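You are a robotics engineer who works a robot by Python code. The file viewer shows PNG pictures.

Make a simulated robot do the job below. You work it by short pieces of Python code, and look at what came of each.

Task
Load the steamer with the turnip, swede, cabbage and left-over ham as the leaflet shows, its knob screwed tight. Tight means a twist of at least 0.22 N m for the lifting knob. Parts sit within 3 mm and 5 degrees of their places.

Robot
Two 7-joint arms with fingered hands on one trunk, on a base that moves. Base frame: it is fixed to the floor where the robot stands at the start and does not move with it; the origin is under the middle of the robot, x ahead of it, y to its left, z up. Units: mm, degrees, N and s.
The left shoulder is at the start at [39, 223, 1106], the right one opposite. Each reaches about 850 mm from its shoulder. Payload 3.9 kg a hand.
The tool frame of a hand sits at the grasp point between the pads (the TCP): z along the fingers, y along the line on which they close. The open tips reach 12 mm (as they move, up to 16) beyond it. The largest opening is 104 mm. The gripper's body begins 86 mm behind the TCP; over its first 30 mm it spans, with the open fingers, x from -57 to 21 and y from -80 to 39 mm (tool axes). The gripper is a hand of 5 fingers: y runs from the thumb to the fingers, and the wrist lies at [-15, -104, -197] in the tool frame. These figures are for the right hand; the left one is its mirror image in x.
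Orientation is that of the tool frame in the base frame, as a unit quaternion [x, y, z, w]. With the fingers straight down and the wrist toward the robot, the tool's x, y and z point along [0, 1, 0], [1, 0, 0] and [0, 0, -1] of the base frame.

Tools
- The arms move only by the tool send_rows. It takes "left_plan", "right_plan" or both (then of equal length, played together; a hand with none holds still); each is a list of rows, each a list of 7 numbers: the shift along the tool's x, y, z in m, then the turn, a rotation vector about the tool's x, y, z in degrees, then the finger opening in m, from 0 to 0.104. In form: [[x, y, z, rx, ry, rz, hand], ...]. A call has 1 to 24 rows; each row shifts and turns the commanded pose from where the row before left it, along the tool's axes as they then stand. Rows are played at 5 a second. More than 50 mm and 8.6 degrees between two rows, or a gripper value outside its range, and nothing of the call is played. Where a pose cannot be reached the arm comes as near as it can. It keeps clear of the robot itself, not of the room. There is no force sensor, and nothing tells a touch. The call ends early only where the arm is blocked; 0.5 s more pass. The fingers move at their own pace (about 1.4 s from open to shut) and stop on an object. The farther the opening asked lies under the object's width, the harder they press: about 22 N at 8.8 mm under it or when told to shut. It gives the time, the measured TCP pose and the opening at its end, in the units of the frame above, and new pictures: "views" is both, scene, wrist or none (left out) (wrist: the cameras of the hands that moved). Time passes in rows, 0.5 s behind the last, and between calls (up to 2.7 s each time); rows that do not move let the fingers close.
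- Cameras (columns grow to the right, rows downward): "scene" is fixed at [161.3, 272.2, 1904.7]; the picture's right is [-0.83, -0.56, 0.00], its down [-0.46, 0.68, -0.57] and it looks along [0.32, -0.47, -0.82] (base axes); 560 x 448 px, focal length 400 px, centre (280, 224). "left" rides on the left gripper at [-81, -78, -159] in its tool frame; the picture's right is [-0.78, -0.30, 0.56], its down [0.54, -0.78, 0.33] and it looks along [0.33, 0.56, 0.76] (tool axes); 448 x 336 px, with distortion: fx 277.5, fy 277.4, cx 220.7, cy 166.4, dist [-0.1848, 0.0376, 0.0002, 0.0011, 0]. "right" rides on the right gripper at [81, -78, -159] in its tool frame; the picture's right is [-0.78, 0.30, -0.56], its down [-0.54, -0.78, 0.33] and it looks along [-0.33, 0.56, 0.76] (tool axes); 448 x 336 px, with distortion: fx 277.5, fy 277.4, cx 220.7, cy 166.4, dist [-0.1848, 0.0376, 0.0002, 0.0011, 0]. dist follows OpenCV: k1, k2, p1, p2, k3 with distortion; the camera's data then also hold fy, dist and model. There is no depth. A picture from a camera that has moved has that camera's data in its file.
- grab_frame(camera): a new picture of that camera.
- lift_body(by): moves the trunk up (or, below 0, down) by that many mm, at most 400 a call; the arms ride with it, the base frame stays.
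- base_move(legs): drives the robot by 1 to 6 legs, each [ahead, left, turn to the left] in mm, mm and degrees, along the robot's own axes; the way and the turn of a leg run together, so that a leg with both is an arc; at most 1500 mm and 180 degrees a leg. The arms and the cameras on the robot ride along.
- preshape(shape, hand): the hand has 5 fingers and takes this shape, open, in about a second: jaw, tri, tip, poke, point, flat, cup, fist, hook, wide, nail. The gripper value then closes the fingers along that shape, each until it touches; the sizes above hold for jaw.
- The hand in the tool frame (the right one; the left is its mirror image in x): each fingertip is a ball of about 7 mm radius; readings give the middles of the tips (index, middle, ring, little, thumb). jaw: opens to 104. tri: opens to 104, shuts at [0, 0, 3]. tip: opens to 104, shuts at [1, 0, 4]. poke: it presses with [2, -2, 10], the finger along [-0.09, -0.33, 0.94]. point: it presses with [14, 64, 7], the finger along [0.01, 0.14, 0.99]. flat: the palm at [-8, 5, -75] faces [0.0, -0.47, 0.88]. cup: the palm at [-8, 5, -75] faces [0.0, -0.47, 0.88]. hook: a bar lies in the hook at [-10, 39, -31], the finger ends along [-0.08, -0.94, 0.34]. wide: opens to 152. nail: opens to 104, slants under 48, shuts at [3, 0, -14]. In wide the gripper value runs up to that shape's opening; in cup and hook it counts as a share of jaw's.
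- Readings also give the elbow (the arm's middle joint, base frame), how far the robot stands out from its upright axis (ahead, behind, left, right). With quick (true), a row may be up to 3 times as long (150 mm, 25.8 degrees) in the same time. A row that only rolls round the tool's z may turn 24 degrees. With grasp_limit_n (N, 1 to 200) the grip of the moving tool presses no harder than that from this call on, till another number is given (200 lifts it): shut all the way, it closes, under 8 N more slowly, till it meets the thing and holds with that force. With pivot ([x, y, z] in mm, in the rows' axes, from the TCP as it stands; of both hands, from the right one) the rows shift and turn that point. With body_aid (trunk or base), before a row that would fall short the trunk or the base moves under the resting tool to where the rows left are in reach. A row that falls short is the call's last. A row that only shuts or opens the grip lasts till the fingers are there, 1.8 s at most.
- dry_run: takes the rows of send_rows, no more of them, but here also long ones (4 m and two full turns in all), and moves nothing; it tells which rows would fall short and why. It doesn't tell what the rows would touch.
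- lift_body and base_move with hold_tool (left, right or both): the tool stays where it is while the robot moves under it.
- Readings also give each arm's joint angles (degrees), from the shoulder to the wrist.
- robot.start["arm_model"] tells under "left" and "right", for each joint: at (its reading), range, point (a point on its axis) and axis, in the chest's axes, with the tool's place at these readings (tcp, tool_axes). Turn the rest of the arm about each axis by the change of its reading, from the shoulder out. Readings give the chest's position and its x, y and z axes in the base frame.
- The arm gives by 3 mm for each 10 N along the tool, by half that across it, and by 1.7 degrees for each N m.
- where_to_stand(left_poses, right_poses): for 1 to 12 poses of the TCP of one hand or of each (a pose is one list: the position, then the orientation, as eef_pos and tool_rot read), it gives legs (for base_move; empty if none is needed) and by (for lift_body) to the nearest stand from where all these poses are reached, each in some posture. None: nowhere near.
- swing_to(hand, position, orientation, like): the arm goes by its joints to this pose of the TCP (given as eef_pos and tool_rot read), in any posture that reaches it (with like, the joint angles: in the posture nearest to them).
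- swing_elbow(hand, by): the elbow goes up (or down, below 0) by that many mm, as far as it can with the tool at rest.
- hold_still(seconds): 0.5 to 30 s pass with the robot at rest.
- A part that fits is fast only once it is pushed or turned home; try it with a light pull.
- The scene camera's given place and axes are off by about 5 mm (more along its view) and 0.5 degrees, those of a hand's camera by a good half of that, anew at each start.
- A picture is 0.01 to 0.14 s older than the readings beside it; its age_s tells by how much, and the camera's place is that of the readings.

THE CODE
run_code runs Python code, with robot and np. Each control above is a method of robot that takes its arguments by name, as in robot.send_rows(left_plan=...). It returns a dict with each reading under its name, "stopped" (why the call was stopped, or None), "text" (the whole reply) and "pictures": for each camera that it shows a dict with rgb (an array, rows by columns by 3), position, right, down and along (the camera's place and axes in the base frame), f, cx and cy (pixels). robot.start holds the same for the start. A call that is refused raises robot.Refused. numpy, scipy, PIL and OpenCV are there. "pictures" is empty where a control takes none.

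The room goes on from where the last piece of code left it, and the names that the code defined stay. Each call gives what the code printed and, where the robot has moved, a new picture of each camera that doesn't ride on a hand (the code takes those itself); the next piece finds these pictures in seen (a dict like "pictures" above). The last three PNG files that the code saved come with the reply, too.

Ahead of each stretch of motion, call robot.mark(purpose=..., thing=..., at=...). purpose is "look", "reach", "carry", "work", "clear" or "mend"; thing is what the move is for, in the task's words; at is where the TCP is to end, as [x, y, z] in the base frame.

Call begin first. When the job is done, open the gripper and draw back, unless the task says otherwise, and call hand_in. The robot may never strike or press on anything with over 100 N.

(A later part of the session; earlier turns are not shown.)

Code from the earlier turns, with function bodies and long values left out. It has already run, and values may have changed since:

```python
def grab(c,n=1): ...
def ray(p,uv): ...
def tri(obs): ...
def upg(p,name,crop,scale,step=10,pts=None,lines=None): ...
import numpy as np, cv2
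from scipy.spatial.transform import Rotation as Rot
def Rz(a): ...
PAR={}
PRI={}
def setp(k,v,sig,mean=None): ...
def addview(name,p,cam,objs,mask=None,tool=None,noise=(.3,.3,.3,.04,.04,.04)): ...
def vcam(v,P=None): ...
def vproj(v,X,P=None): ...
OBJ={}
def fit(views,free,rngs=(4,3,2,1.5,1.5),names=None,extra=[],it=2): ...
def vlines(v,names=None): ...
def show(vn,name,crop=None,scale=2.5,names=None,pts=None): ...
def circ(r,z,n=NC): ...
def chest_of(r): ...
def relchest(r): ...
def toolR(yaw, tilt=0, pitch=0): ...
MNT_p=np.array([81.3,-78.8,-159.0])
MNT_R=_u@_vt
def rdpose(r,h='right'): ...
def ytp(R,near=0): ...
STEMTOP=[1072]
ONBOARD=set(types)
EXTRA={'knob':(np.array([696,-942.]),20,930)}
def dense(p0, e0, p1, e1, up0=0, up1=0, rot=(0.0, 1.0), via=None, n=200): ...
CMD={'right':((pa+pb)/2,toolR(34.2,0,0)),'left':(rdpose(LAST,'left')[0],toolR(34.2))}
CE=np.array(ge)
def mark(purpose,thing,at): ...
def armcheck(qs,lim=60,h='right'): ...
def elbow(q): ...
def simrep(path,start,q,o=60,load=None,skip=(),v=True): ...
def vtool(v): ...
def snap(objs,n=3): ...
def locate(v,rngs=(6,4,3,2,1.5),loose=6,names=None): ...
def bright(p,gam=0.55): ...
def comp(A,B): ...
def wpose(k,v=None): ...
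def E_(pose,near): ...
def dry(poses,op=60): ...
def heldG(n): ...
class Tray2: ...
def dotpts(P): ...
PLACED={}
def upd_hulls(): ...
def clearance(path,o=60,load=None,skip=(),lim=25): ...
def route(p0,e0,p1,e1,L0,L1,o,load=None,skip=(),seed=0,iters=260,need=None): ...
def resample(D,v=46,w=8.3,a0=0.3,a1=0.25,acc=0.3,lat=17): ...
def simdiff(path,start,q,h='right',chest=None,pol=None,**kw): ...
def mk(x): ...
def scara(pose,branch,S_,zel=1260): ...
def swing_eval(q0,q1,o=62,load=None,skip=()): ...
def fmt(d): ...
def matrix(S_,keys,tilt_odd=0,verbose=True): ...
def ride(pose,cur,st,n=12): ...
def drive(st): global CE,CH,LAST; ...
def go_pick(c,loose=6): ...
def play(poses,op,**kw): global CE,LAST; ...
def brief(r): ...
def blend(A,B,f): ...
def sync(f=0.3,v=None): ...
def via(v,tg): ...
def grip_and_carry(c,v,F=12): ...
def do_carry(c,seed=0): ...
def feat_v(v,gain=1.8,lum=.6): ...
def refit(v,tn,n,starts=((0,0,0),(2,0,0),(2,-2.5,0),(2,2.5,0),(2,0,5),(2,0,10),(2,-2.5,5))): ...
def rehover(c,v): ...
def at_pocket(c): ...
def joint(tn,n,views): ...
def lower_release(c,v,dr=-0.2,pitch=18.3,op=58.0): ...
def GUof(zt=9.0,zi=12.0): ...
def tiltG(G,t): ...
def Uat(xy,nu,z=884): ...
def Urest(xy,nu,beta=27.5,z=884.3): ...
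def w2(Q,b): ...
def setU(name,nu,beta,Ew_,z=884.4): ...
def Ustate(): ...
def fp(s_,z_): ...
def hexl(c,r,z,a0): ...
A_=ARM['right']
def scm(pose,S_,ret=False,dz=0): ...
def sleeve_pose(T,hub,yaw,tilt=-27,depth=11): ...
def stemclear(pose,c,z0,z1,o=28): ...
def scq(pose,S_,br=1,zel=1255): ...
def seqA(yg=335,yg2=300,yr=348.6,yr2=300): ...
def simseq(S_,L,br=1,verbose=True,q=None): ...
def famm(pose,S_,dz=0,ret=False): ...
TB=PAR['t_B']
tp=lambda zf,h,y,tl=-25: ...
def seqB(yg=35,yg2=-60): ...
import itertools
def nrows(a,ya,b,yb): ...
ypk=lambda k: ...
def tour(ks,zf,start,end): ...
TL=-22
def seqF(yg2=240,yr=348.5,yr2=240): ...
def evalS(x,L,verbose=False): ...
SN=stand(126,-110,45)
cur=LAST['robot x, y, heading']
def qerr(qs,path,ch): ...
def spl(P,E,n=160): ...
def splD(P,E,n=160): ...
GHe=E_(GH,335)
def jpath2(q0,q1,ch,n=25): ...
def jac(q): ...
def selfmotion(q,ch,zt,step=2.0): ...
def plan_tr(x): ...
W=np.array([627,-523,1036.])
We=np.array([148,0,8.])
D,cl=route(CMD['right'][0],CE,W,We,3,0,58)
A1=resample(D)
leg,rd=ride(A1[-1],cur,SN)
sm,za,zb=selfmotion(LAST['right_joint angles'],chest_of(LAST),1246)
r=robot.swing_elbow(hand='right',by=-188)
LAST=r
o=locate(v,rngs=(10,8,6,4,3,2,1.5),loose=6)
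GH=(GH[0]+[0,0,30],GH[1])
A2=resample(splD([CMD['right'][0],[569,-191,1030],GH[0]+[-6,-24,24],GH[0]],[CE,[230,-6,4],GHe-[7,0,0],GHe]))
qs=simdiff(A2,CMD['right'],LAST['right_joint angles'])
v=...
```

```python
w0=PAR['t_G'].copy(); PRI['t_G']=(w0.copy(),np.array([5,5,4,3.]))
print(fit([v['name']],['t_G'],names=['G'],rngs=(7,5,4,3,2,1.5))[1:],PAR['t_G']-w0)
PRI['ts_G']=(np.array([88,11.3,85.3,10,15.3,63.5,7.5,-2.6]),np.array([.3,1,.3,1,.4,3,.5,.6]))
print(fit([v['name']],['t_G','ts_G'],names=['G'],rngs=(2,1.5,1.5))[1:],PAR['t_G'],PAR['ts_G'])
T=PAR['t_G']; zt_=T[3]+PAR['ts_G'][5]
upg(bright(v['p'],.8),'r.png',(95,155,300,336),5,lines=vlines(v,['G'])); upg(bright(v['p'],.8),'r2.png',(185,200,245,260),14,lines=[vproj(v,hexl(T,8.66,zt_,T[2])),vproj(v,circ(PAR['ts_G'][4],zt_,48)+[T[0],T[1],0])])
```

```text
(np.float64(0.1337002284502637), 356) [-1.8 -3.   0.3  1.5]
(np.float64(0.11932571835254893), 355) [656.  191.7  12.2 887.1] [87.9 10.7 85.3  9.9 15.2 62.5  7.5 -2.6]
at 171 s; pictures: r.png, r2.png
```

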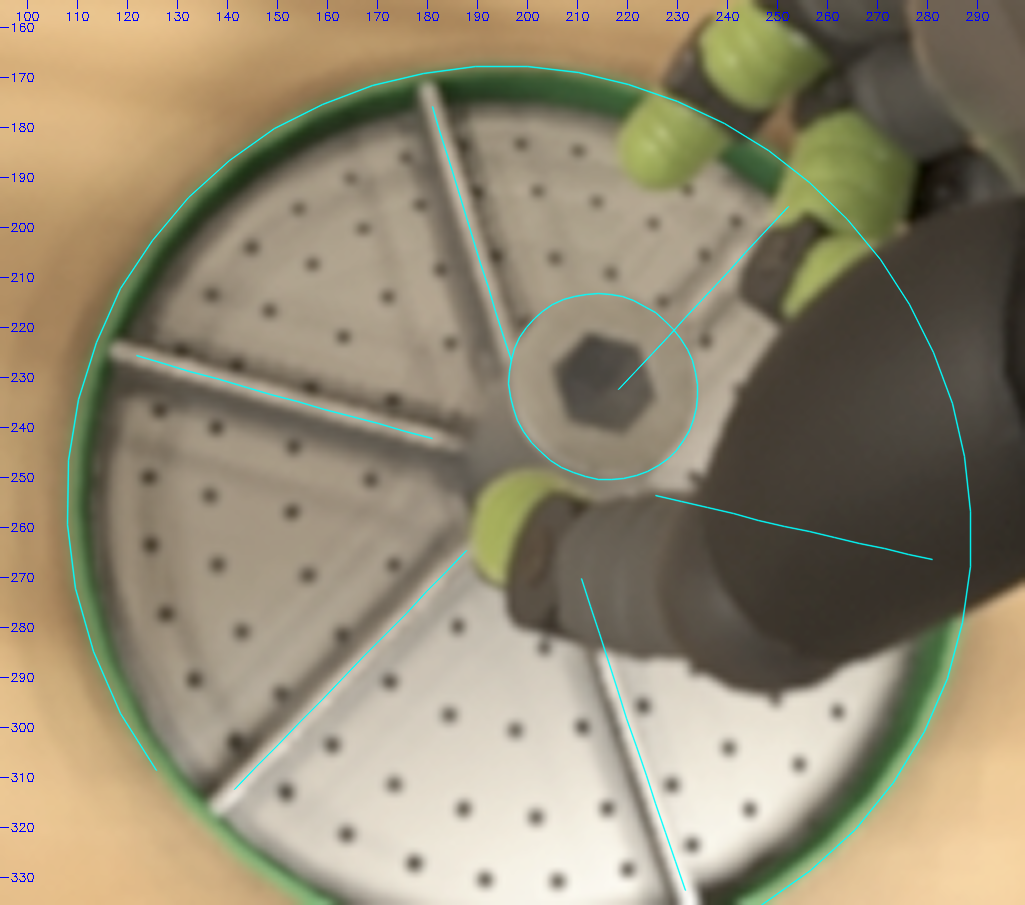

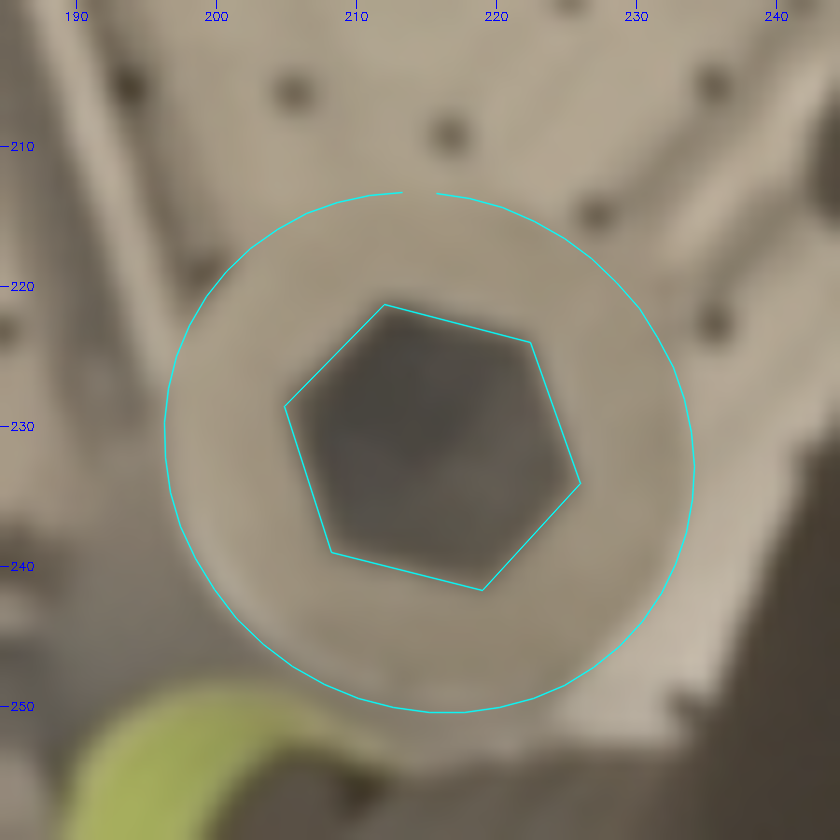

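```python
sync(.3,v); gpw=sleeve_pose(PAR['t_G'],PAR['ts_G'][5],335.3,TL); gp=via(v,gpw); p0=CMD['right']; d=gp[0]-p0[0]; print(d)
down=[(p0[0]+d*[fx,fx,fz],blend(p0,gp,fx)[1]) for fx,fz in ((.8,.25),(1,.62),(1,.9),(1,1))]
mark('reach','green tray',gp[0]); r=play(down+[gp,gp],[48]*(len(down)+1)+[0],grasp_limit_n=20); print(r['right_fingertips'])
v=snap(['G'],4); w0=PAR['t_G'].copy(); PRI['t_G']=(w0.copy(),np.array([3,3,3,3.])); print(fit([v['name']],['t_G'],names=['G'],rngs=(4,3,2,1.5))[1:],PAR['t_G']-w0)
pt,Rt=vtool(v); T=PAR['t_G']; print((np.array(r['right_fingertips'])[[0,4]]@Rt.T+pt-[T[0],T[1],T[3]])@Rz(335.3))
upg(bright(v['p'],.8),'r.png',(80,130,320,336),4.5,lines=vlines(v,['G']))
```

```text
[ -2.9  -5.6 -30.8]
t 174.4 pos [655.6 187.3 941.8] ytp [335.5 -22.4   0. ] err [ 0.6 -1.4  1.3] op 20.3 q [  92   10 -120   72 -122   73  -34] elb z 1253.2
[[0.0, 18.3, 3.8], [-9.3, -3.5, -59.2], [-25.8, -5.9, -64.8], [-37.0, -4.9, -70.5], [2.6, -17.9, 3.3]]
(np.float64(0.14237557105533127), 403) [-0.5 -0.3 -0.6  1.3]
[[ 18.4  -2.3  49.9]
 [-17.8  -0.2  51.3]]
at 174 s; pictures: scene, r.png
```

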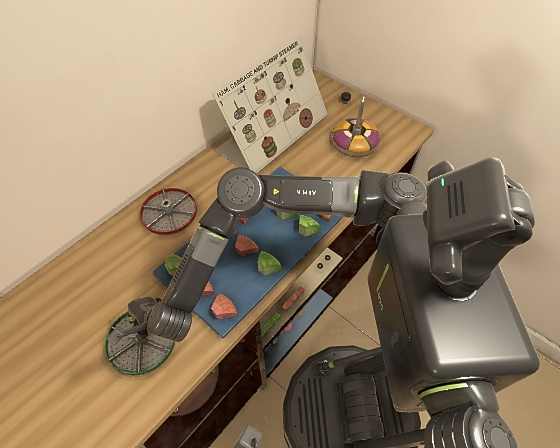

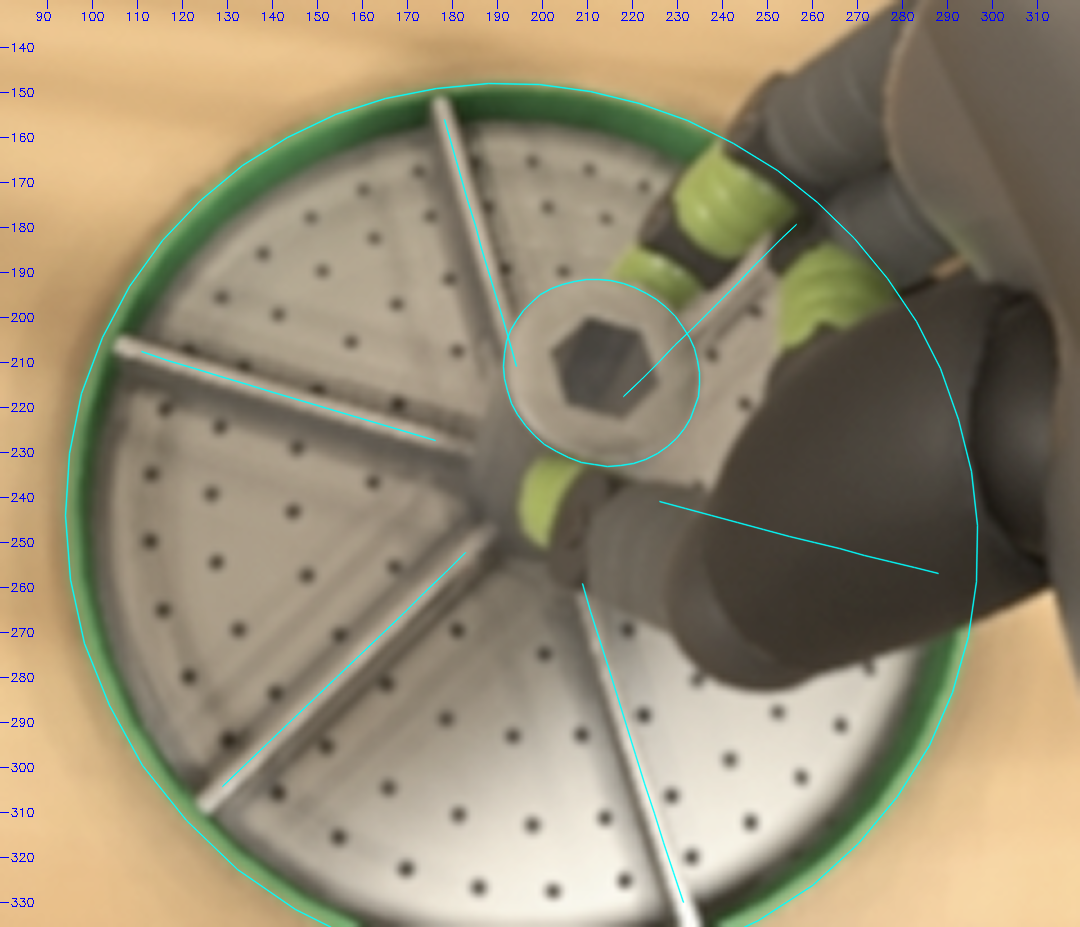

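```python
class HTray(Tray2):
    def __init__(s,name,src,tool):
        Tray2.__init__(s,name,OBJ[src].shk,dots=dotpts); s.keys=['w_'+name,s.shk,'dots']; R,t=OBJ[src].pose(PAR); s.R0=tool[1].T@R; s.t0=tool[1].T@(t-tool[0]); s.c=np.array([0,0,PAR[s.shk][5]-11]); s.v=None
        setp('w_'+name,np.zeros(6),[1.5,1.5,3,4,4,4])
    def rel(s,P):
        w=P['w_'+s.name]; R=s.R0@Rot.from_rotvec(np.radians(w[3:])).as_matrix(); return R,s.t0+s.R0@(s.c+w[:3])-R@s.c
    def pose(s,P,v=None):
        v=s.v=v if v is not None else s.v
        d=P['v_'+v['name']]; Rc=Rot.from_rotvec(np.radians(d[3:])).as_matrix().T@v['R']; o=v['pos']+v['R'].T@d[:3]; Rt=Rc.T@MNT_R; pt=o-Rt@MNT_p
        R,t=s.rel(P); return Rt@R,pt+Rt@t
OBJ['HG']=HTray('HG','G',vtool(v)); v['objs']=['HG']; print(fit([v['name']],['w_HG'],names=['HG'],rngs=(2,1.5))[1:],PAR['w_HG'])
def trayload(n): R,t=OBJ[n].rel(PAR); return np.vstack([circ(88,-2.6,24),circ(50,-2.6,12),circ(88,11,24)])@R.T+t
def tray_target(n,xy,zf,yaw_near):
    G=heldG(n); y0=ytp(G[1],0)[0]; ty=TB[2]+60*round((yaw_near-y0-TB[2])/60); return comp((np.r_[xy,zf],Rz(ty)),G)
EXTRA.pop('g',None); sync(.3,v); upd_hulls(); p0=CMD['right'][0]; q0=LAST['right_joint angles']; ch=chest_of(LAST)
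S1_=tray_target('HG',[592,-530],1096,240); S1e=E_(S1_,240); print(S1_[0],S1e); out=[]
for x1 in (620,660,700):
  for z1 in (1080,1110):
    for y1 in (270,290,310):
        Bp=resample(splD([p0,p0+[0,-2,25],p0+[2,-30,85],[x1,-170,z1],S1_[0]],[CE,CE,CE-[4,0,0],[y1,CE[1],0],S1e])); qs=simdiff(Bp,CMD['right'],q0); m=np.minimum(qs-A_.rg[:,0],A_.rg[:,1]-qs)
        out.append(Bp); print(len(out)-1,x1,z1,y1,len(Bp),round(qerr(qs,Bp,ch),1),m.min(0).round(),qs[-1].round(),elbow(qs[-1]).round(),clearance(Bp[3:],22,trayload('HG'),lim=45))
```

```text
(np.float64(0.13059046456334109), 405) [-0.2 -0.3 -0.1  0.4 -0.2  0. ]
[ 589.  -528.4 1149.5] [240.6 -21.9  -0.1]
0 620 1080 270 20 203.1 [ 29.  34.   1.  17.  43.   0. 137.] [ 138.   86. -146.   88. -115.  115.  -15.] [ 483. -524. 1265.] {}
1 620 1080 290 19 132.9 [ 35.  24.   9.   8.  39.   0. 137.] [  53.  123.  -54.  123. -102.  113.  -13.] [ 334. -588. 1362.] {}
2 620 1080 310 21 17.0 [ 42.  26.  19.   0.  41.   0. 137.] [  56.  121.  -55.  123. -103.  115.  -14.] [ 336. -592. 1350.] {}
3 620 1110 270 20 189.3 [ 29.  34.   5.  18.  41.   0. 137.] [ 140.   93. -142.   92. -123.  115.  -20.] [ 464. -541. 1239.] {}
4 620 1110 290 19 193.7 [ 27.  22.   7.  10.  39.   0. 137.] [ 47. 125. -52. 123. -99. 108. -13.] [ 332. -580. 1383.] {}
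5 620 1110 310 21 171.7 [ 20.  25.   0.   3.  40.   0. 137.] [  55.  122.  -55.  123. -103.  115.  -14.] [ 336. -591. 1352.] {}
6 660 1080 270 20 195.6 [ 32.  34.   3.  24.  43.   0. 137.] [ 138.   90. -144.   89. -119.  115.  -18.] [ 474. -533. 1252.] {}
7 660 1080 290 19 199.0 [ 29.  34.   1.  16.  43.   0. 137.] [ 141.   88. -146.   87. -117.  115.  -20.] [ 477. -529. 1259.] {}
8 660 1080 310 21 0.2 [ 40.  26.  19.   7.  38.   0. 137.] [  56.  121.  -55.  123. -103.  115.  -14.] [ 336. -591. 1351.] {}
9 660 1110 270 20 203.4 [ 26.  34.   0.  25.  43.   0. 137.] [ 140.   86. -147.   86. -114.  115.  -19.] [ 483. -524. 1267.] {}
10 660 1110 290 19 202.3 [ 22.  34.   0.  17.  43.   0. 137.] [ 144.   88. -147.   85. -116.  115.  -22.] [ 479. -528. 1263.] {}
11 660 1110 310 21 17.0 [ 39.  22.  22.   8.  42.   2. 137.] [ 46. 125. -51. 123. -99. 108. -13.] [ 332. -580. 1384.] {}
12 700 1080 270 20 185.8 [ 34.  34.   8.  31.  36.   0. 137.] [ 136.   96. -139.   97. -128.  115.  -17.] [ 452. -550. 1225.] {}
13 700 1080 290 20 202.1 [ 25.  34.   0.  23.  43.   0. 137.] [ 144.   88. -147.   85. -116.  115.  -23.] [ 478. -529. 1261.] {}
14 700 1080 310 21 0.2 [ 41.  26.  19.  14.  37.   0. 137.] [  56.  121.  -55.  123. -103.  115.  -14.] [ 336. -591. 1351.] {}
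15 700 1110 270 20 198.1 [ 28.  34.   2.  32.  43.   0. 137.] [ 142.   90. -145.   87. -119.  115.  -22.] [ 474. -533. 1253.] {}
16 700 1110 290 20 158.6 [ 27.  24.   7.  15.  31.   0. 137.] [  51.  123.  -53.  123. -101.  112.  -13.] [ 334. -586. 1367.] {}
17 700 1110 310 21 12.4 [ 37.  25.  22.  14.  40.   0. 134.] [  56.  122.  -55.  123. -103.  115.  -14.] [ 336. -591. 1351.] {}
at 174 s; pictures: none, as the robot has not moved
```

```python
def trayp(n,xy,zf,yaw): G=heldG(n); return comp((np.r_[xy,zf],Rz(yaw-ytp(G[1],0)[0])),G)
HV=tray_target('HG',TB[:2],1094,240); HVe=E_(HV,240); out=[]
for x1,z1,y1,ys1,zs1,ys2 in itertools.product((660,700),(1045,),(300,310),(255,270),(1000,1030),(241,250,260)):
    S1_=trayp('HG',[610,-520],zs1,ys1); S2_=trayp('HG',[582,-655],1092,ys2)
    Bp=resample(splD([p0,p0+[0,-2,25],p0+[4,-30,80],[x1,-170,z1],S1_[0]],[CE,CE,CE-[4,0,0],[y1,CE[1],0],E_(S1_,260)]))
    B2=resample(splD([S1_[0],(S1_[0]+S2_[0])/2+[0,8,10],S2_[0]],[E_(S1_,260),(E_(S1_,260)+E_(S2_,260))/2,E_(S2_,260)])); B3=resample(dense(S2_[0],E_(S2_,250),HV[0],HVe),v=35); B4=[(HV[0]-[0,0,z],HV[1]) for z in np.linspace(10,141,12)]
    allp=Bp+B2+B3+B4; qs=simdiff(allp,CMD['right'],q0); m=np.minimum(qs-A_.rg[:,0],A_.rg[:,1]-qs); i2=len(Bp)+len(B2)-1
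    print(x1,y1,ys1,zs1,ys2,len(Bp),len(B2),len(B3),round(qerr(qs,allp,ch),1),m.min(0)[[1,2,3,5]].round(),qs[i2].round(),qs[i2+len(B3)].round(),qs[-1].round())
```

```text
255 1030 250 19 6 7 0.1 [12. 16. 10.  0.] [  89.  132.  -76.  115. -126.  109.  -52.] [  87.  134.  -77.   94. -130.   99.  -62.] [  96.  134. -102.   94. -137.   86.  -50.]
660 300 255 1030 260 19 6 7 0.1 [10. 16. 10.  0.] [  90.  137.  -76.  117. -127.  101.  -62.] [  88.  134.  -77.   94. -131.  100.  -63.] [  97.  135. -102.   94. -138.   86.  -50.]
660 300 270 1000 241 19 6 7 0.0 [12. 15.  8.  0.] [  88.  129.  -76.  112. -126.  115.  -44.] [  87.  134.  -77.   94. -130.   99.  -62.] [  96.  134. -102.   94. -137.   85.  -50.]
660 300 270 1000 250 19 6 7 0.0 [11. 15.  8.  0.] [ 100.  131.  -79.  115. -133.  115.  -58.] [  97.  132.  -77.   94. -138.  105.  -67.] [ 106.  136. -102.   94. -144.   91.  -56.]
660 300 270 1000 260 19 6 7 0.0 [10. 15.  8.  0.] [ 111.  134.  -81.  117. -139.  113.  -73.] [ 107.  131.  -78.   94. -146.  109.  -74.] [ 116.  137. -101.   94. -151.   95.  -63.]
660 300 270 1030 241 19 6 7 0.0 [12. 16.  8.  0.] [  88.  129.  -76.  112. -126.  115.  -44.] [  87.  134.  -77.   94. -130.   99.  -62.] [  96.  134. -102.   94. -137.   85.  -50.]
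660 300 270 1030 250 19 6 7 0.0 [11. 16.  8.  0.] [  99.  131.  -79.  115. -132.  114.  -57.] [  96.  132.  -77.   94. -137.  104.  -67.] [ 105.  136. -102.   94. -143.   90.  -55.]
660 300 270 1030 260 19 6 7 0.0 [10. 16.  8.  0.] [ 108.  134.  -80.  117. -137.  111.  -72.] [ 105.  131.  -78.   94. -143.  108.  -72.] [ 114.  137. -102.   94. -149.   94.  -61.]
660 310 255 1000 241 19 6 7 0.0 [12. 15.  8.  0.] [  85.  129.  -75.  112. -124.  114.  -43.] [  85.  134.  -77.   94. -128.   98.  -61.] [  94.  134. -102.   94. -136.   84.  -48.]
660 310 255 1000 250 19 6 7 0.0 [12. 15.  8.  0.] [  93.  132.  -77.  115. -129.  111.  -54.] [  91.  133.  -77.   94. -133.  101.  -64.] [ 100.  135. -102.   94. -140.   88.  -52.]
660 310 255 1000 260 19 6 7 0.0 [11. 15.  8.  0.] [  98.  135.  -78.  117. -131.  106.  -66.] [  95.  133.  -77.   94. -136.  103.  -66.] [ 104.  136. -102.   94. -142.   90.  -55.]
660 310 255 1030 241 19 6 7 0.0 [12. 15.  7.  0.] [  83.  129.  -75.  112. -123.  112.  -42.] [  83.  134.  -77.   94. -127.   97.  -60.] [  92.  134. -102.   94. -134.   83.  -47.]
660 310 255 1030 250 19 6 7 0.0 [12. 15.  7.  0.] [  88.  132.  -76.  115. -126.  108.  -52.] [  87.  134.  -77.   94. -130.   99.  -62.] [  96.  134. -102.   94. -137.   86.  -50.]
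660 310 255 1030 260 19 6 7 0.0 [10. 15.  7.  0.] [  90.  137.  -76.  117. -126.  101.  -62.] [  88.  134.  -77.   94. -130.   99.  -62.] [  97.  134. -102.   94. -137.   86.  -50.]
660 310 270 1000 241 19 6 7 0.0 [12. 15.  6.  0.] [  87.  129.  -76.  112. -125.  115.  -44.] [  86.  134.  -77.   94. -129.   99.  -62.] [  96.  134. -102.   94. -137.   85.  -49.]
660 310 270 1000 250 19 6 7 0.0 [11. 15.  6.  0.] [ 100.  131.  -79.  115. -133.  115.  -58.] [  97.  132.  -77.   94. -138.  105.  -67.] [ 107.  136. -102.   94. -144.   91.  -56.]
660 310 270 1000 260 19 6 7 0.0 [10. 15.  6.  0.] [ 111.  134.  -81.  117. -139.  113.  -73.] [ 107.  131.  -78.   94. -146.  109.  -73.] [ 116.  137. -101.   94. -151.   95.  -63.]
660 310 270 1030 241 19 6 7 0.0 [12. 15.  6.  0.] [  88.  129.  -76.  112. -126.  115.  -44.] [  87.  134.  -77.   94. -130.   99.  -62.] [  96.  134. -102.   94. -137.   85.  -49.]
660 310 270 1030 250 19 6 7 0.0 [11. 15.  6.  0.] [  99.  131.  -79.  115. -132.  114.  -57.] [  96.  132.  -77.   94. -137.  104.  -67.] [ 105.  136. -102.   94. -143.   90.  -55.]
660 310 270 1030 260 19 6 7 0.0 [10. 15.  6.  0.] [ 108.  134.  -80.  117. -137.  111.  -72.] [ 105.  131.  -78.   94. -143.  108.  -72.] [ 114.  137. -102.   94. -149.   94.  -61.]
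700 300 255 1000 241 19 6 7 0.1 [12. 16. 15.  0.] [  86.  129.  -76.  112. -124.  114.  -43.] [  85.  134.  -77.   94. -128.   98.  -61.] [  94.  134. -102.   94. -136.   84.  -49.]
700 300 255 1000 250 19 6 7 0.1 [12. 16. 15.  0.] [  93.  132.  -77.  115. -129.  111.  -54.] [  91.  133.  -77.   94. -133.  102.  -64.] [ 101.  135. -102.   94. -140.   88.  -52.]
700 300 255 1000 260 19 6 7 0.1 [11. 16. 15.  0.] [  98.  135.  -78.  117. -131.  106.  -66.] [  95.  133.  -77.   94. -136.  104.  -66.] [ 104.  136. -102.   94. -142.   90.  -55.]
700 300 255 1030 241 19 6 7 0.0 [12. 16. 15.  0.] [  83.  129.  -75.  112. -123.  112.  -42.] [  83.  134.  -77.   94. -127.   97.  -60.] [  92.  134. -102.   94. -134.   83.  -47.]
700 300 255 1030 250 19 6 7 0.0 [12. 16. 15.  0.] [  89.  132.  -76.  115. -126.  109.  -52.] [  87.  134.  -77.   94. -130.   99.  -62.] [  96.  134. -102.   94. -137.   86.  -50.]
700 300 255 1030 260 19 6 7 0.0 [10. 16. 15.  0.] [  90.  137.  -76.  117. -127.  101.  -62.] [  88.  134.  -77.   94. -131.  100.  -62.] [  97.  135. -102.   94. -138.   86.  -50.]
700 300 270 1000 241 19 6 7 0.0 [12. 16. 12.  0.] [  88.  129.  -76.  112. -126.  115.  -44.] [  87.  134.  -77.   94. -130.   99.  -62.] [  96.  134. -102.   94. -137.   85.  -49.]
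700 300 270 1000 250 19 6 7 0.0 [11. 16. 12.  0.] [ 100.  131.  -79.  115. -133.  115.  -58.] [  97.  132.  -77.   94. -138.  105.  -67.] [ 107.  136. -102.   94. -144.   91.  -56.]
700 300 270 1000 260 19 6 7 0.0 [10. 16. 12.  0.] [ 111.  134.  -81.  117. -139.  113.  -73.] [ 107.  131.  -78.   94. -146.  109.  -73.] [ 116.  137. -101.   94. -151.   95.  -63.]
700 300 270 1030 241 19 6 7 0.0 [12. 16. 11.  0.] [  88.  129.  -76.  112. -126.  115.  -44.] [  87.  134.  -77.   94. -130.   99.  -62.] [  96.  134. -102.   94. -137.   85.  -50.]
700 300 270 1030 250 19 6 7 0.0 [11. 16. 11.  0.] [  99.  131.  -79.  115. -132.  114.  -57.] [  96.  132.  -77.   94. -137.  104.  -67.] [ 105.  136. -102.   94. -143.   90.  -55.]
700 300 270 1030 260 19 6 7 0.0 [10. 16. 11.  0.] [ 108.  134.  -80.  117. -137.  111.  -72.] [ 105.  131.  -78.   94. -143.  108.  -72.] [ 114.  137. -102.   94. -149.   94.  -61.]
700 310 255 1000 241 19 6 7 0.0 [12. 15. 13.  0.] [  85.  129.  -75.  112. -124.  114.  -43.] [  85.  134.  -77.   94. -128.   98.  -61.] [  94.  134. -102.   94. -136.   84.  -48.]
700 310 255 1000 250 19 6 7 0.0 [12. 15. 13.  0.] [  93.  132.  -77.  115. -129.  111.  -54.] [  91.  133.  -77.   94. -133.  101.  -64.] [ 100.  135. -102.   94. -140.   88.  -52.]
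700 310 255 1000 260 19 6 7 0.0 [11. 15. 13.  0.] [  98.  135.  -78.  117. -131.  106.  -66.] [  95.  133.  -77.   94. -136.  104.  -66.] [ 104.  136. -102.   94. -142.   90.  -55.]
700 310 255 1030 241 19 6 7 0.0 [12. 16. 13.  0.] [  83.  129.  -75.  112. -123.  112.  -42.] [  83.  134.  -77.   94. -127.   97.  -60.] [  92.  134. -102.   94. -134.   83.  -47.]
700 310 255 1030 250 19 6 7 0.0 [12. 16. 13.  0.] [  88.  132.  -76.  115. -126.  109.  -52.] [  87.  134.  -77.   94. -130.   99.  -62.] [  96.  134. -102.   94. -137.   86.  -50.]
700 310 255 1030 260 19 6 7 0.0 [10. 16. 13.  0.] [  90.  137.  -76.  117. -127.  101.  -62.] [  88.  134.  -77.   94. -131.  100.  -63.] [  97.  135. -102.   94. -138.   86.  -50.]
700 310 270 1000 241 19 6 7 0.0 [12. 15. 11.  0.] [  87.  129.  -76.  112. -125.  115.  -44.] [  87.  134.  -77.   94. -129.   99.  -62.] [  96.  134. -102.   94. -137.   85.  -49.]
700 310 270 1000 250 19 6 7 0.0 [11. 15. 11.  0.] [ 100.  131.  -79.  115. -133.  115.  -58.] [  97.  132.  -77.   94. -138.  105.  -67.] [ 106.  136. -102.   94. -144.   91.  -56.]
700 310 270 1000 260 19 6 7 0.0 [10. 15. 11.  0.] [ 111.  134.  -81.  117. -139.  113.  -73.] [ 107.  131.  -78.   94. -146.  109.  -74.] [ 116.  137. -101.   94. -151.   95.  -63.]
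700 310 270 1030 241 19 6 7 0.0 [12. 16. 10.  0.] [  88.  129.  -76.  112. -126.  115.  -44.] [  87.  134.  -77.   94. -130.   99.  -62.] [  96.  134. -102.   94. -137.   85.  -50.]
700 310 270 1030 250 19 6 7 0.0 [11. 16. 10.  0.] [  98.  131.  -79.  115. -132.  114.  -57.] [  96.  132.  -77.   94. -137.  104.  -67.] [ 105.  136. -102.   94. -143.   90.  -55.]
700 310 270 1030 260 19 6 7 0.0 [10. 16. 10.  0.] [ 108.  134.  -80.  117. -137.  111.  -71.] [ 104.  131.  -78.   94. -143.  108.  -72.] [ 113.  137. -102.   94. -149.   94.  -61.]
at 174 s; pictures: none, as the robot has not moved
```

```python
S1_=trayp('HG',[592,-525],1025,253)
Bp=resample(splD([p0,p0+[0,-2,25],p0+[4,-30,80],[700,-170,1048],S1_[0]],[CE,CE,CE-[4,0,0],[300,CE[1],0],E_(S1_,260)]),a0=.25)
qs=simdiff(Bp,CMD['right'],q0); print(len(Bp),qerr(qs,Bp,ch),np.minimum(qs-A_.rg[:,0],A_.rg[:,1]-qs).min(0).round(),clearance(Bp[2:],22,trayload('HG'),lim=60))
if dry(Bp):
    mark('carry','green tray',HV[0]); play(Bp,0)
    v=snap(['HG','B']+list(PLACED),4); print(fit([v['name']],['w_HG'],names=['HG'],rngs=(5,4,3,2,1.5))[1:],PAR['w_HG']); show(v['name'],'r.png',None,2.4)
```

```text
19 0.025820203587627863 [ 44.  27.  16.  13.  34.   0. 137.] {('load', 'f5'): (38.0, 9), ('load', 'f3'): (59.2, 8), ('load', 'm5b'): (38.0, 9), ('load', 'm6'): (51.3, 12), ('load', 'f4b'): (58.6, 9), ('load', 'm1'): (48.5, 0), ('load', 'f1'): (50.0, 1), ('load', 'm3'): (59.2, 8)}
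DRY: every row is in reach
t 179.5 pos [ 589.9 -525.4 1075. ] ytp [252.9 -21.7  -0. ] err [ 1.1 -1.4 -3.5] op 20.4 q [  78  120  -81  130 -120  111  -21] elb z 1281.4
(np.float64(0.14796114579942873), 405) [-1.2 -0.6 -0.6 -1.7  1.  -0.5]
at 180 s; pictures: scene, r.png
```

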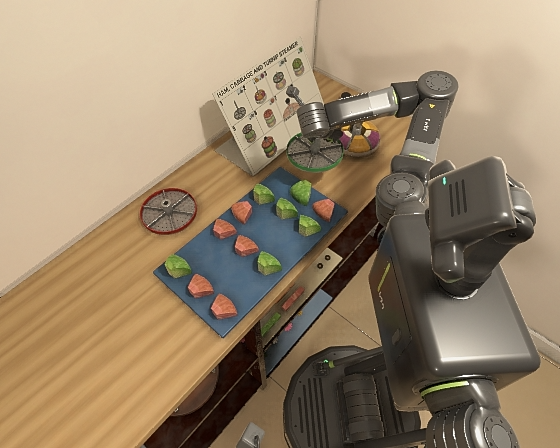

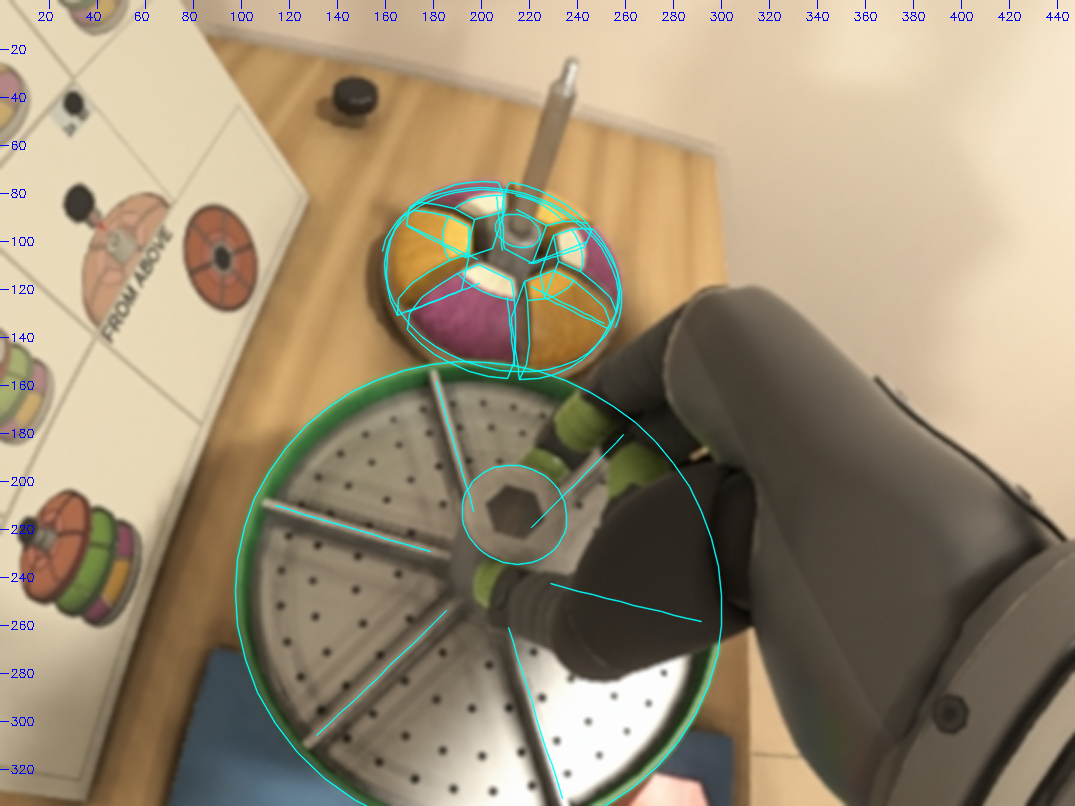

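```python
v1=v; o=locate(v,names=['B']+list(PLACED),rngs=(3,2,1.5),loose=3); print(o[1:],PAR['v_'+v['name']],vtool(v)[0]-rdpose(LAST)[0],vtool(v)[0]-CMD['right'][0])
def stemL(v,c,prof):
    R_,o_=vcam(v)[:2]; s_=np.cross(np.r_[c[:2],1050]-o_,[0,0,1]); s_/=np.linalg.norm(s_)
    return [vproj(v,np.array([[c[0],c[1],z]+sg*r*s_ for r,z in prof])) for sg in(1,-1)]
prof_=[(7.5,950),(7.5,1059),(4,1063),(4,1082),(0,1082)]
upg(bright(v['p'],.9),'r.png',(205,15,260,70),16,lines=stemL(v,TB,prof_)); upg(bright(v['p'],.9),'r2.png',(205,15,260,70),16); upg(bright(v['p'],.7),'r3.png',(120,20,180,65),14)
tG,RG=wpose('HG',v); print(tG,Rot.from_matrix(RG).as_euler('ZYX',degrees=True),RG[:,2].round(3).tolist())
```

```text
(np.float64(0.245562273202863), 374) [-0.4  1.8 -0.4  0.1 -0.2  0.1] [-0.4  1.7  1.2] [ 0.7  0.3 -2.3]
[ 590.  -523.2 1022.2] [-71.6   1.3  -2.1] [0.041, -0.01, 0.999]
at 180 s; pictures: r.png, r2.png, r3.png
```

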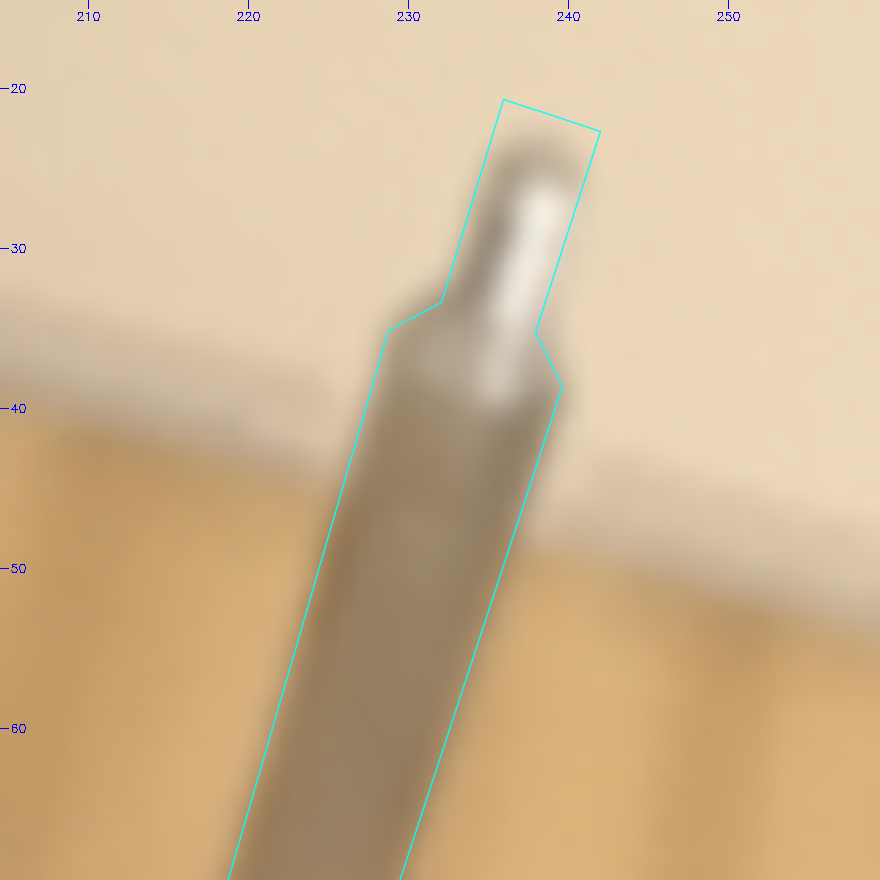

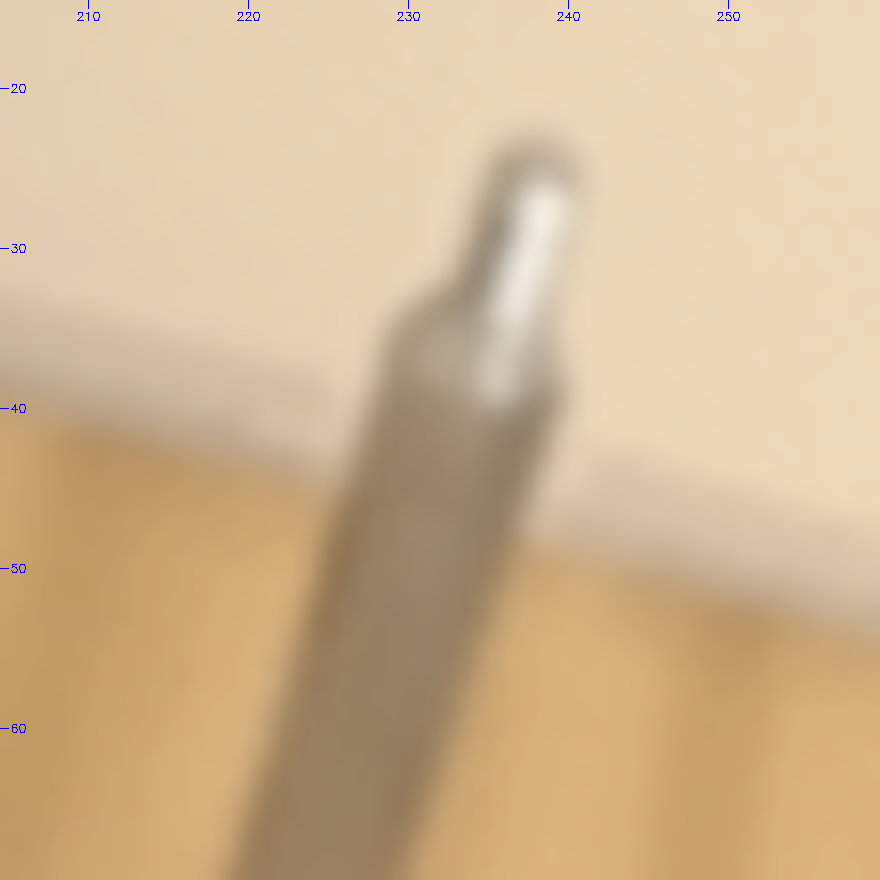

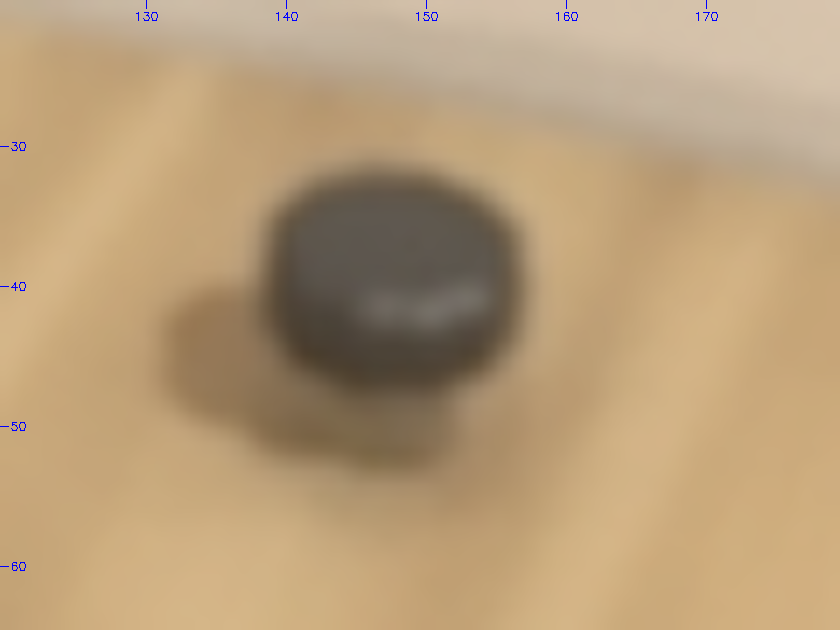

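```python
STEMTOP[0]=1078; sync(.3,v); cs=CMD['right']
def half_level(n,xy,zf,yaw,f=.5):
    tg=trayp(n,xy,zf,yaw); Rn=blend((tg[0],toolR(yaw,TL,0)),tg,f)[1]; R,t=OBJ[n].rel(PAR); return (np.r_[xy,zf]-Rn@t,Rn)
S2_=via(v,half_level('HG',[578,-660],1091,244,.6)); e2=E_(S2_,244); print(S2_[0],e2)
B2=resample(splD([cs[0],(cs[0]+S2_[0])/2+[0,8,10],S2_[0]],[CE,(CE+e2)/2,e2])); qs=simdiff(B2,cs,LAST['right_joint angles']); print(len(B2),qerr(qs,B2,ch),qs[-1].round())
if dry(B2):
    mark('carry','green tray',HV[0]); play(B2,0)
    v=snap(['HG'],4); print(fit([v['name']],['w_HG'],names=['HG'],rngs=(4,3,2,1.5))[1:],PAR['w_HG']); tG,RG=wpose('HG',v); print(tG,Rot.from_matrix(RG).as_euler('ZYX',degrees=True),RG[:,2].round(3).tolist())
    prof_=[(7.3,1000),(7.3,1059),(3.7,1063),(3.7,1076),(0,1078)]; uv=vproj(v,np.array([[TB[0],TB[1],1062]]))[0].round().astype(int)
    upg(bright(v['p'],.9),'r.png',(uv[0]-25,uv[1]-25,uv[0]+25,uv[1]+30),16,lines=stemL(v,TB,prof_)); show(v['name'],'r2.png',None,2.2)
```

```text
[ 575.9 -660.4 1146.9] [244.2 -23.4  -0. ]
6 5.203060506188382 [  78.  133.  -74.  114. -121.  106.  -42.]
DRY: every row is in reach
t 181.2 pos [ 574.3 -662.6 1147. ] ytp [244.5 -23.3   0.1] err [-1.6 -2.2  0.1] op 19.8 q [  63  137  -71  115 -113   95  -37] elb z 1359.1
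(np.float64(0.11596784602119978), 402) [-0.9 -0.6 -1.2 -1.8  1.6 -1.8]
[ 573.8 -662.1 1091.1] [-81.2   1.   -0.9] [0.018, -0.014, 1.0]
at 181 s; pictures: scene, r.png, r2.png
```

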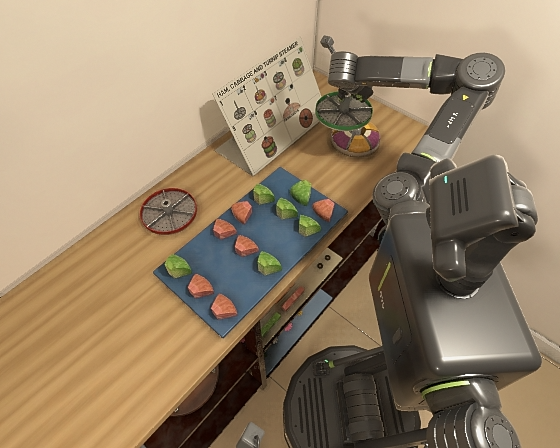

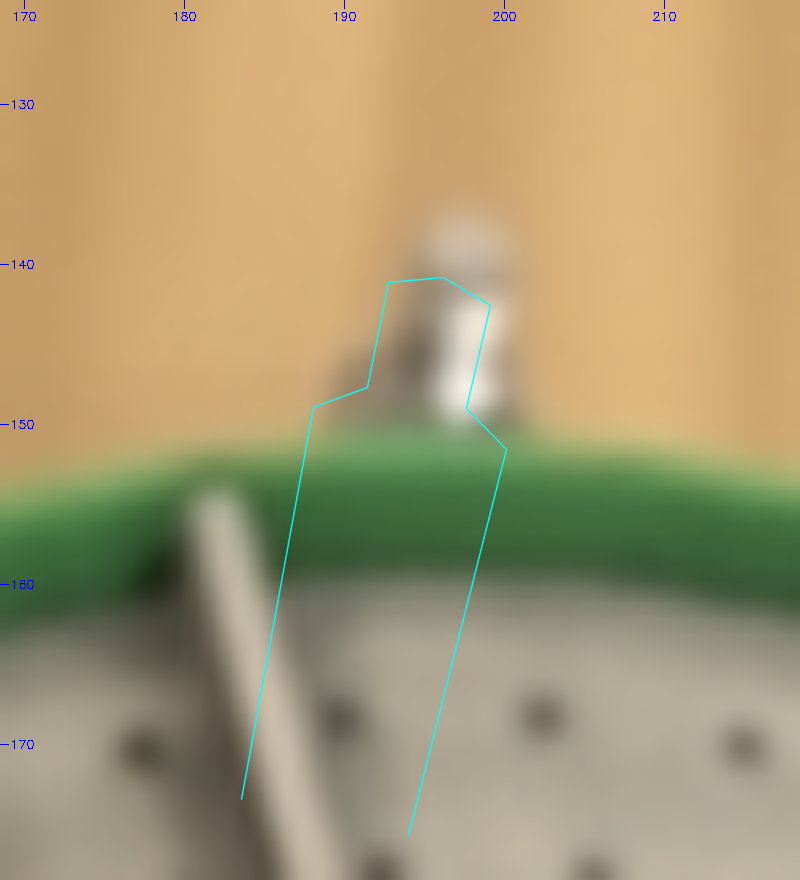

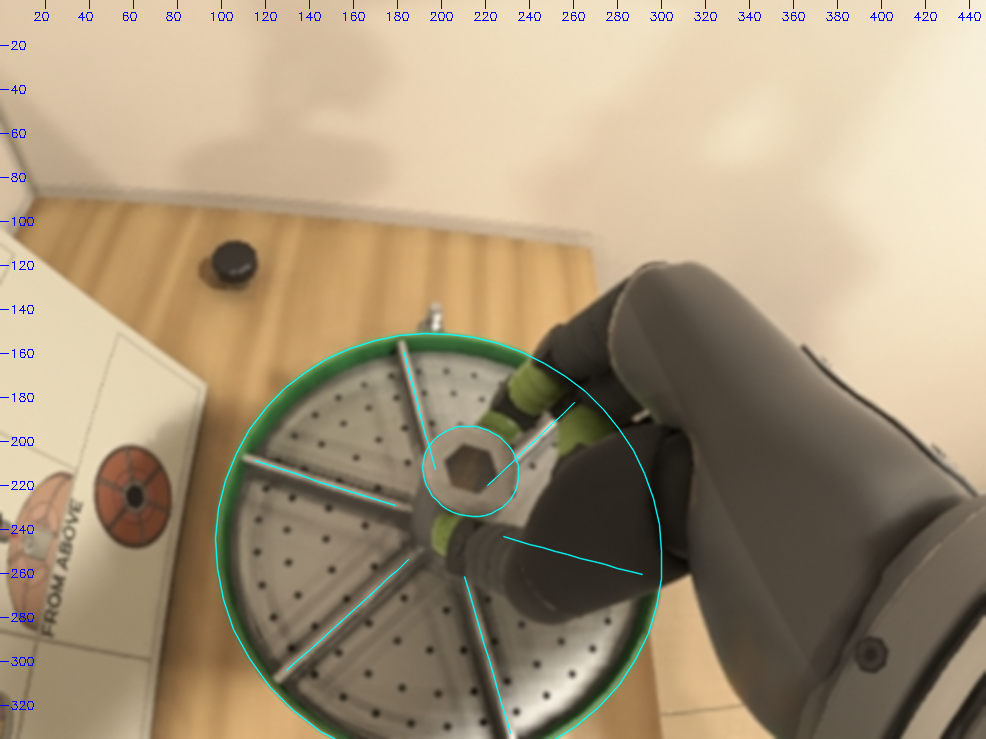

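```python
def vray(v,uv):
    pc=dict(v['p']); R_,o_=vcam(v)[:2]; pc.update(position=o_,right=R_[0],down=R_[1],along=R_[2]); return ray(pc,uv)
o_,d_=vray(v1,(238.0,24.8)); t_=(TB[:2]-o_[:2])@d_[:2]/(d_[:2]@d_[:2]); X1=o_+t_*d_; print('view1 top',X1,X1[:2]-TB[:2])
o_,d_=vray(v,(197.6,139.0))
for z in (X1[2],1076,1080): print(z,o_+d_*(z-o_[2])/d_[2]-[TB[0],TB[1],0])
print(vtool(v)[0]-rdpose(LAST)[0],vtool(v)[0]-CMD['right'][0])
# knob seen in both views
pcs=[]
for w,uv in ((v1,(147.6,39.5)),(v,(106.0,118.3))):
    pc=dict(w['p']); R_,o_=vcam(w)[:2]; pc.update(position=o_,right=R_[0],down=R_[1],along=R_[2]); pcs.append((pc,uv))
print(tri(pcs))
ps=grab('scene',6); vs=addview('S17',ps,'scene',['B']+list(PLACED)+list(ONBOARD)); upg(ps,'s.png',(305,80,395,165),10,lines=[vproj(vs,circ(88,11,48)@RG.T+tG),vproj(vs,circ(88,TB[3]+11.5,48)+[TB[0],TB[1],0])])
```

```text
view1 top [ 566.8 -779.4 1077.5] [ 0.1 -0. ]
1077.453909993483 [  -1.9   -3.  1077.5]
1076 [  -2.2   -4.1 1076. ]
1080 [  -1.4   -1.1 1080. ]
[-2.3  0.6 -1.4] [-3.9 -1.6 -1.3]
(array([ 706. , -960.5,  903.5]), [array([0.4, 0.1]), array([-0.5, -0.1])])
at 181 s; pictures: s.png
```

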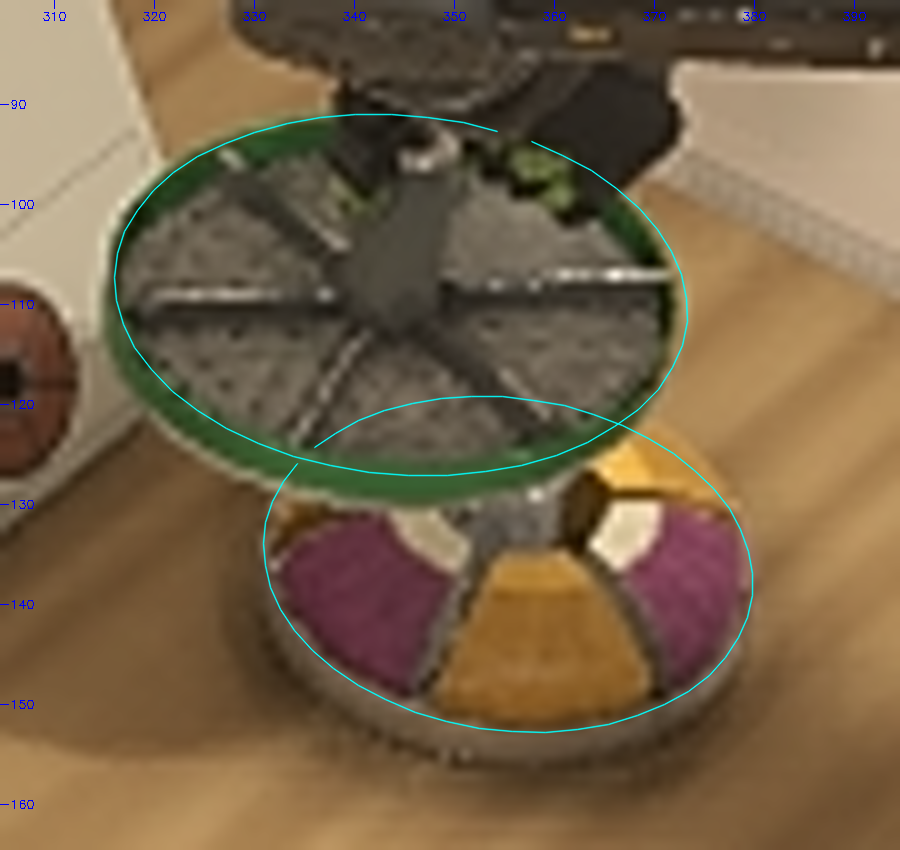

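```python
SX=np.array([564.8,-782.4]); sync(.3,v); cs=CMD['right']; vv=v
def tgt(zf,xy=SX): return via(vv,tray_target('HG',xy,zf,240))
H1=tgt(1088); H2=tgt(1068); print(H1[0]-cs[0],ytp(H1[1],240))
B3=resample(dense(cs[0],CE,H1[0],E_(H1,240)),v=32,a1=.2)+[H1]; qs=simdiff(B3+[H2],cs,LAST['right_joint angles']); print(len(B3),qerr(qs,B3+[H2],ch),qs[-1].round())
if dry(B3+[H2]):
    mark('carry','green tray',H2[0]); play(B3,0)
    v=snap(['HG'],4); w0=PAR['w_HG'].copy(); print(fit([v['name']],['w_HG'],names=['HG'],rngs=(3,2,1.5))[1:],PAR['w_HG']-w0); tG,RG=wpose('HG',v); print(tG,Rot.from_matrix(RG).as_euler('ZYX',degrees=True),RG[:,2].round(3).tolist())
    ps=grab('scene',6); vs=addview('S18',ps,'scene',['B']+list(PLACED)); print(locate(vs,names=['B']+list(PLACED),rngs=(2,1.5),loose=3)[1:],PAR['v_S18'])
    upg(ps,'s.png',(320,60,410,165),9,lines=[vproj(vs,circ(88,1088+11,48)+[TB[0],TB[1],0]),vproj(vs,circ(88,1088-2.6,48)+[TB[0],TB[1],0]),vproj(vs,circ(88,TB[3]+11.5,48)+[TB[0],TB[1],0])]+stemL(vs,TB,prof_)); show(v['name'],'r.png',None,2.2)
```

```text
[ -10.3 -119.4   -3.2] [242.3 -24.7  -0.3]
8 5.801607287937241 [  67.  138.  -83.   97. -118.   80.  -49.]
DRY: every row is in reach
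t 183.6 pos [ 565.2 -781.  1142.9] ytp [242.5 -24.6  -0.3] err [ 0.5 -0.6 -0.6] op 19.7 q [  65  139  -79   97 -116   81  -51] elb z 1350.9
(np.float64(0.11128646078340083), 398) [ 0.3  0.3 -0.   0.5  0.1 -1.5]
[ 566.8 -781.5 1087.3] [-84.8   0.3   0.4] [-0.007, -0.005, 1.0]
(np.float64(0.19074603281273106), 148) [-0.3  0.   0.2 -0.  -0.   0.1]
at 184 s; pictures: scene, s.png, r.png
```

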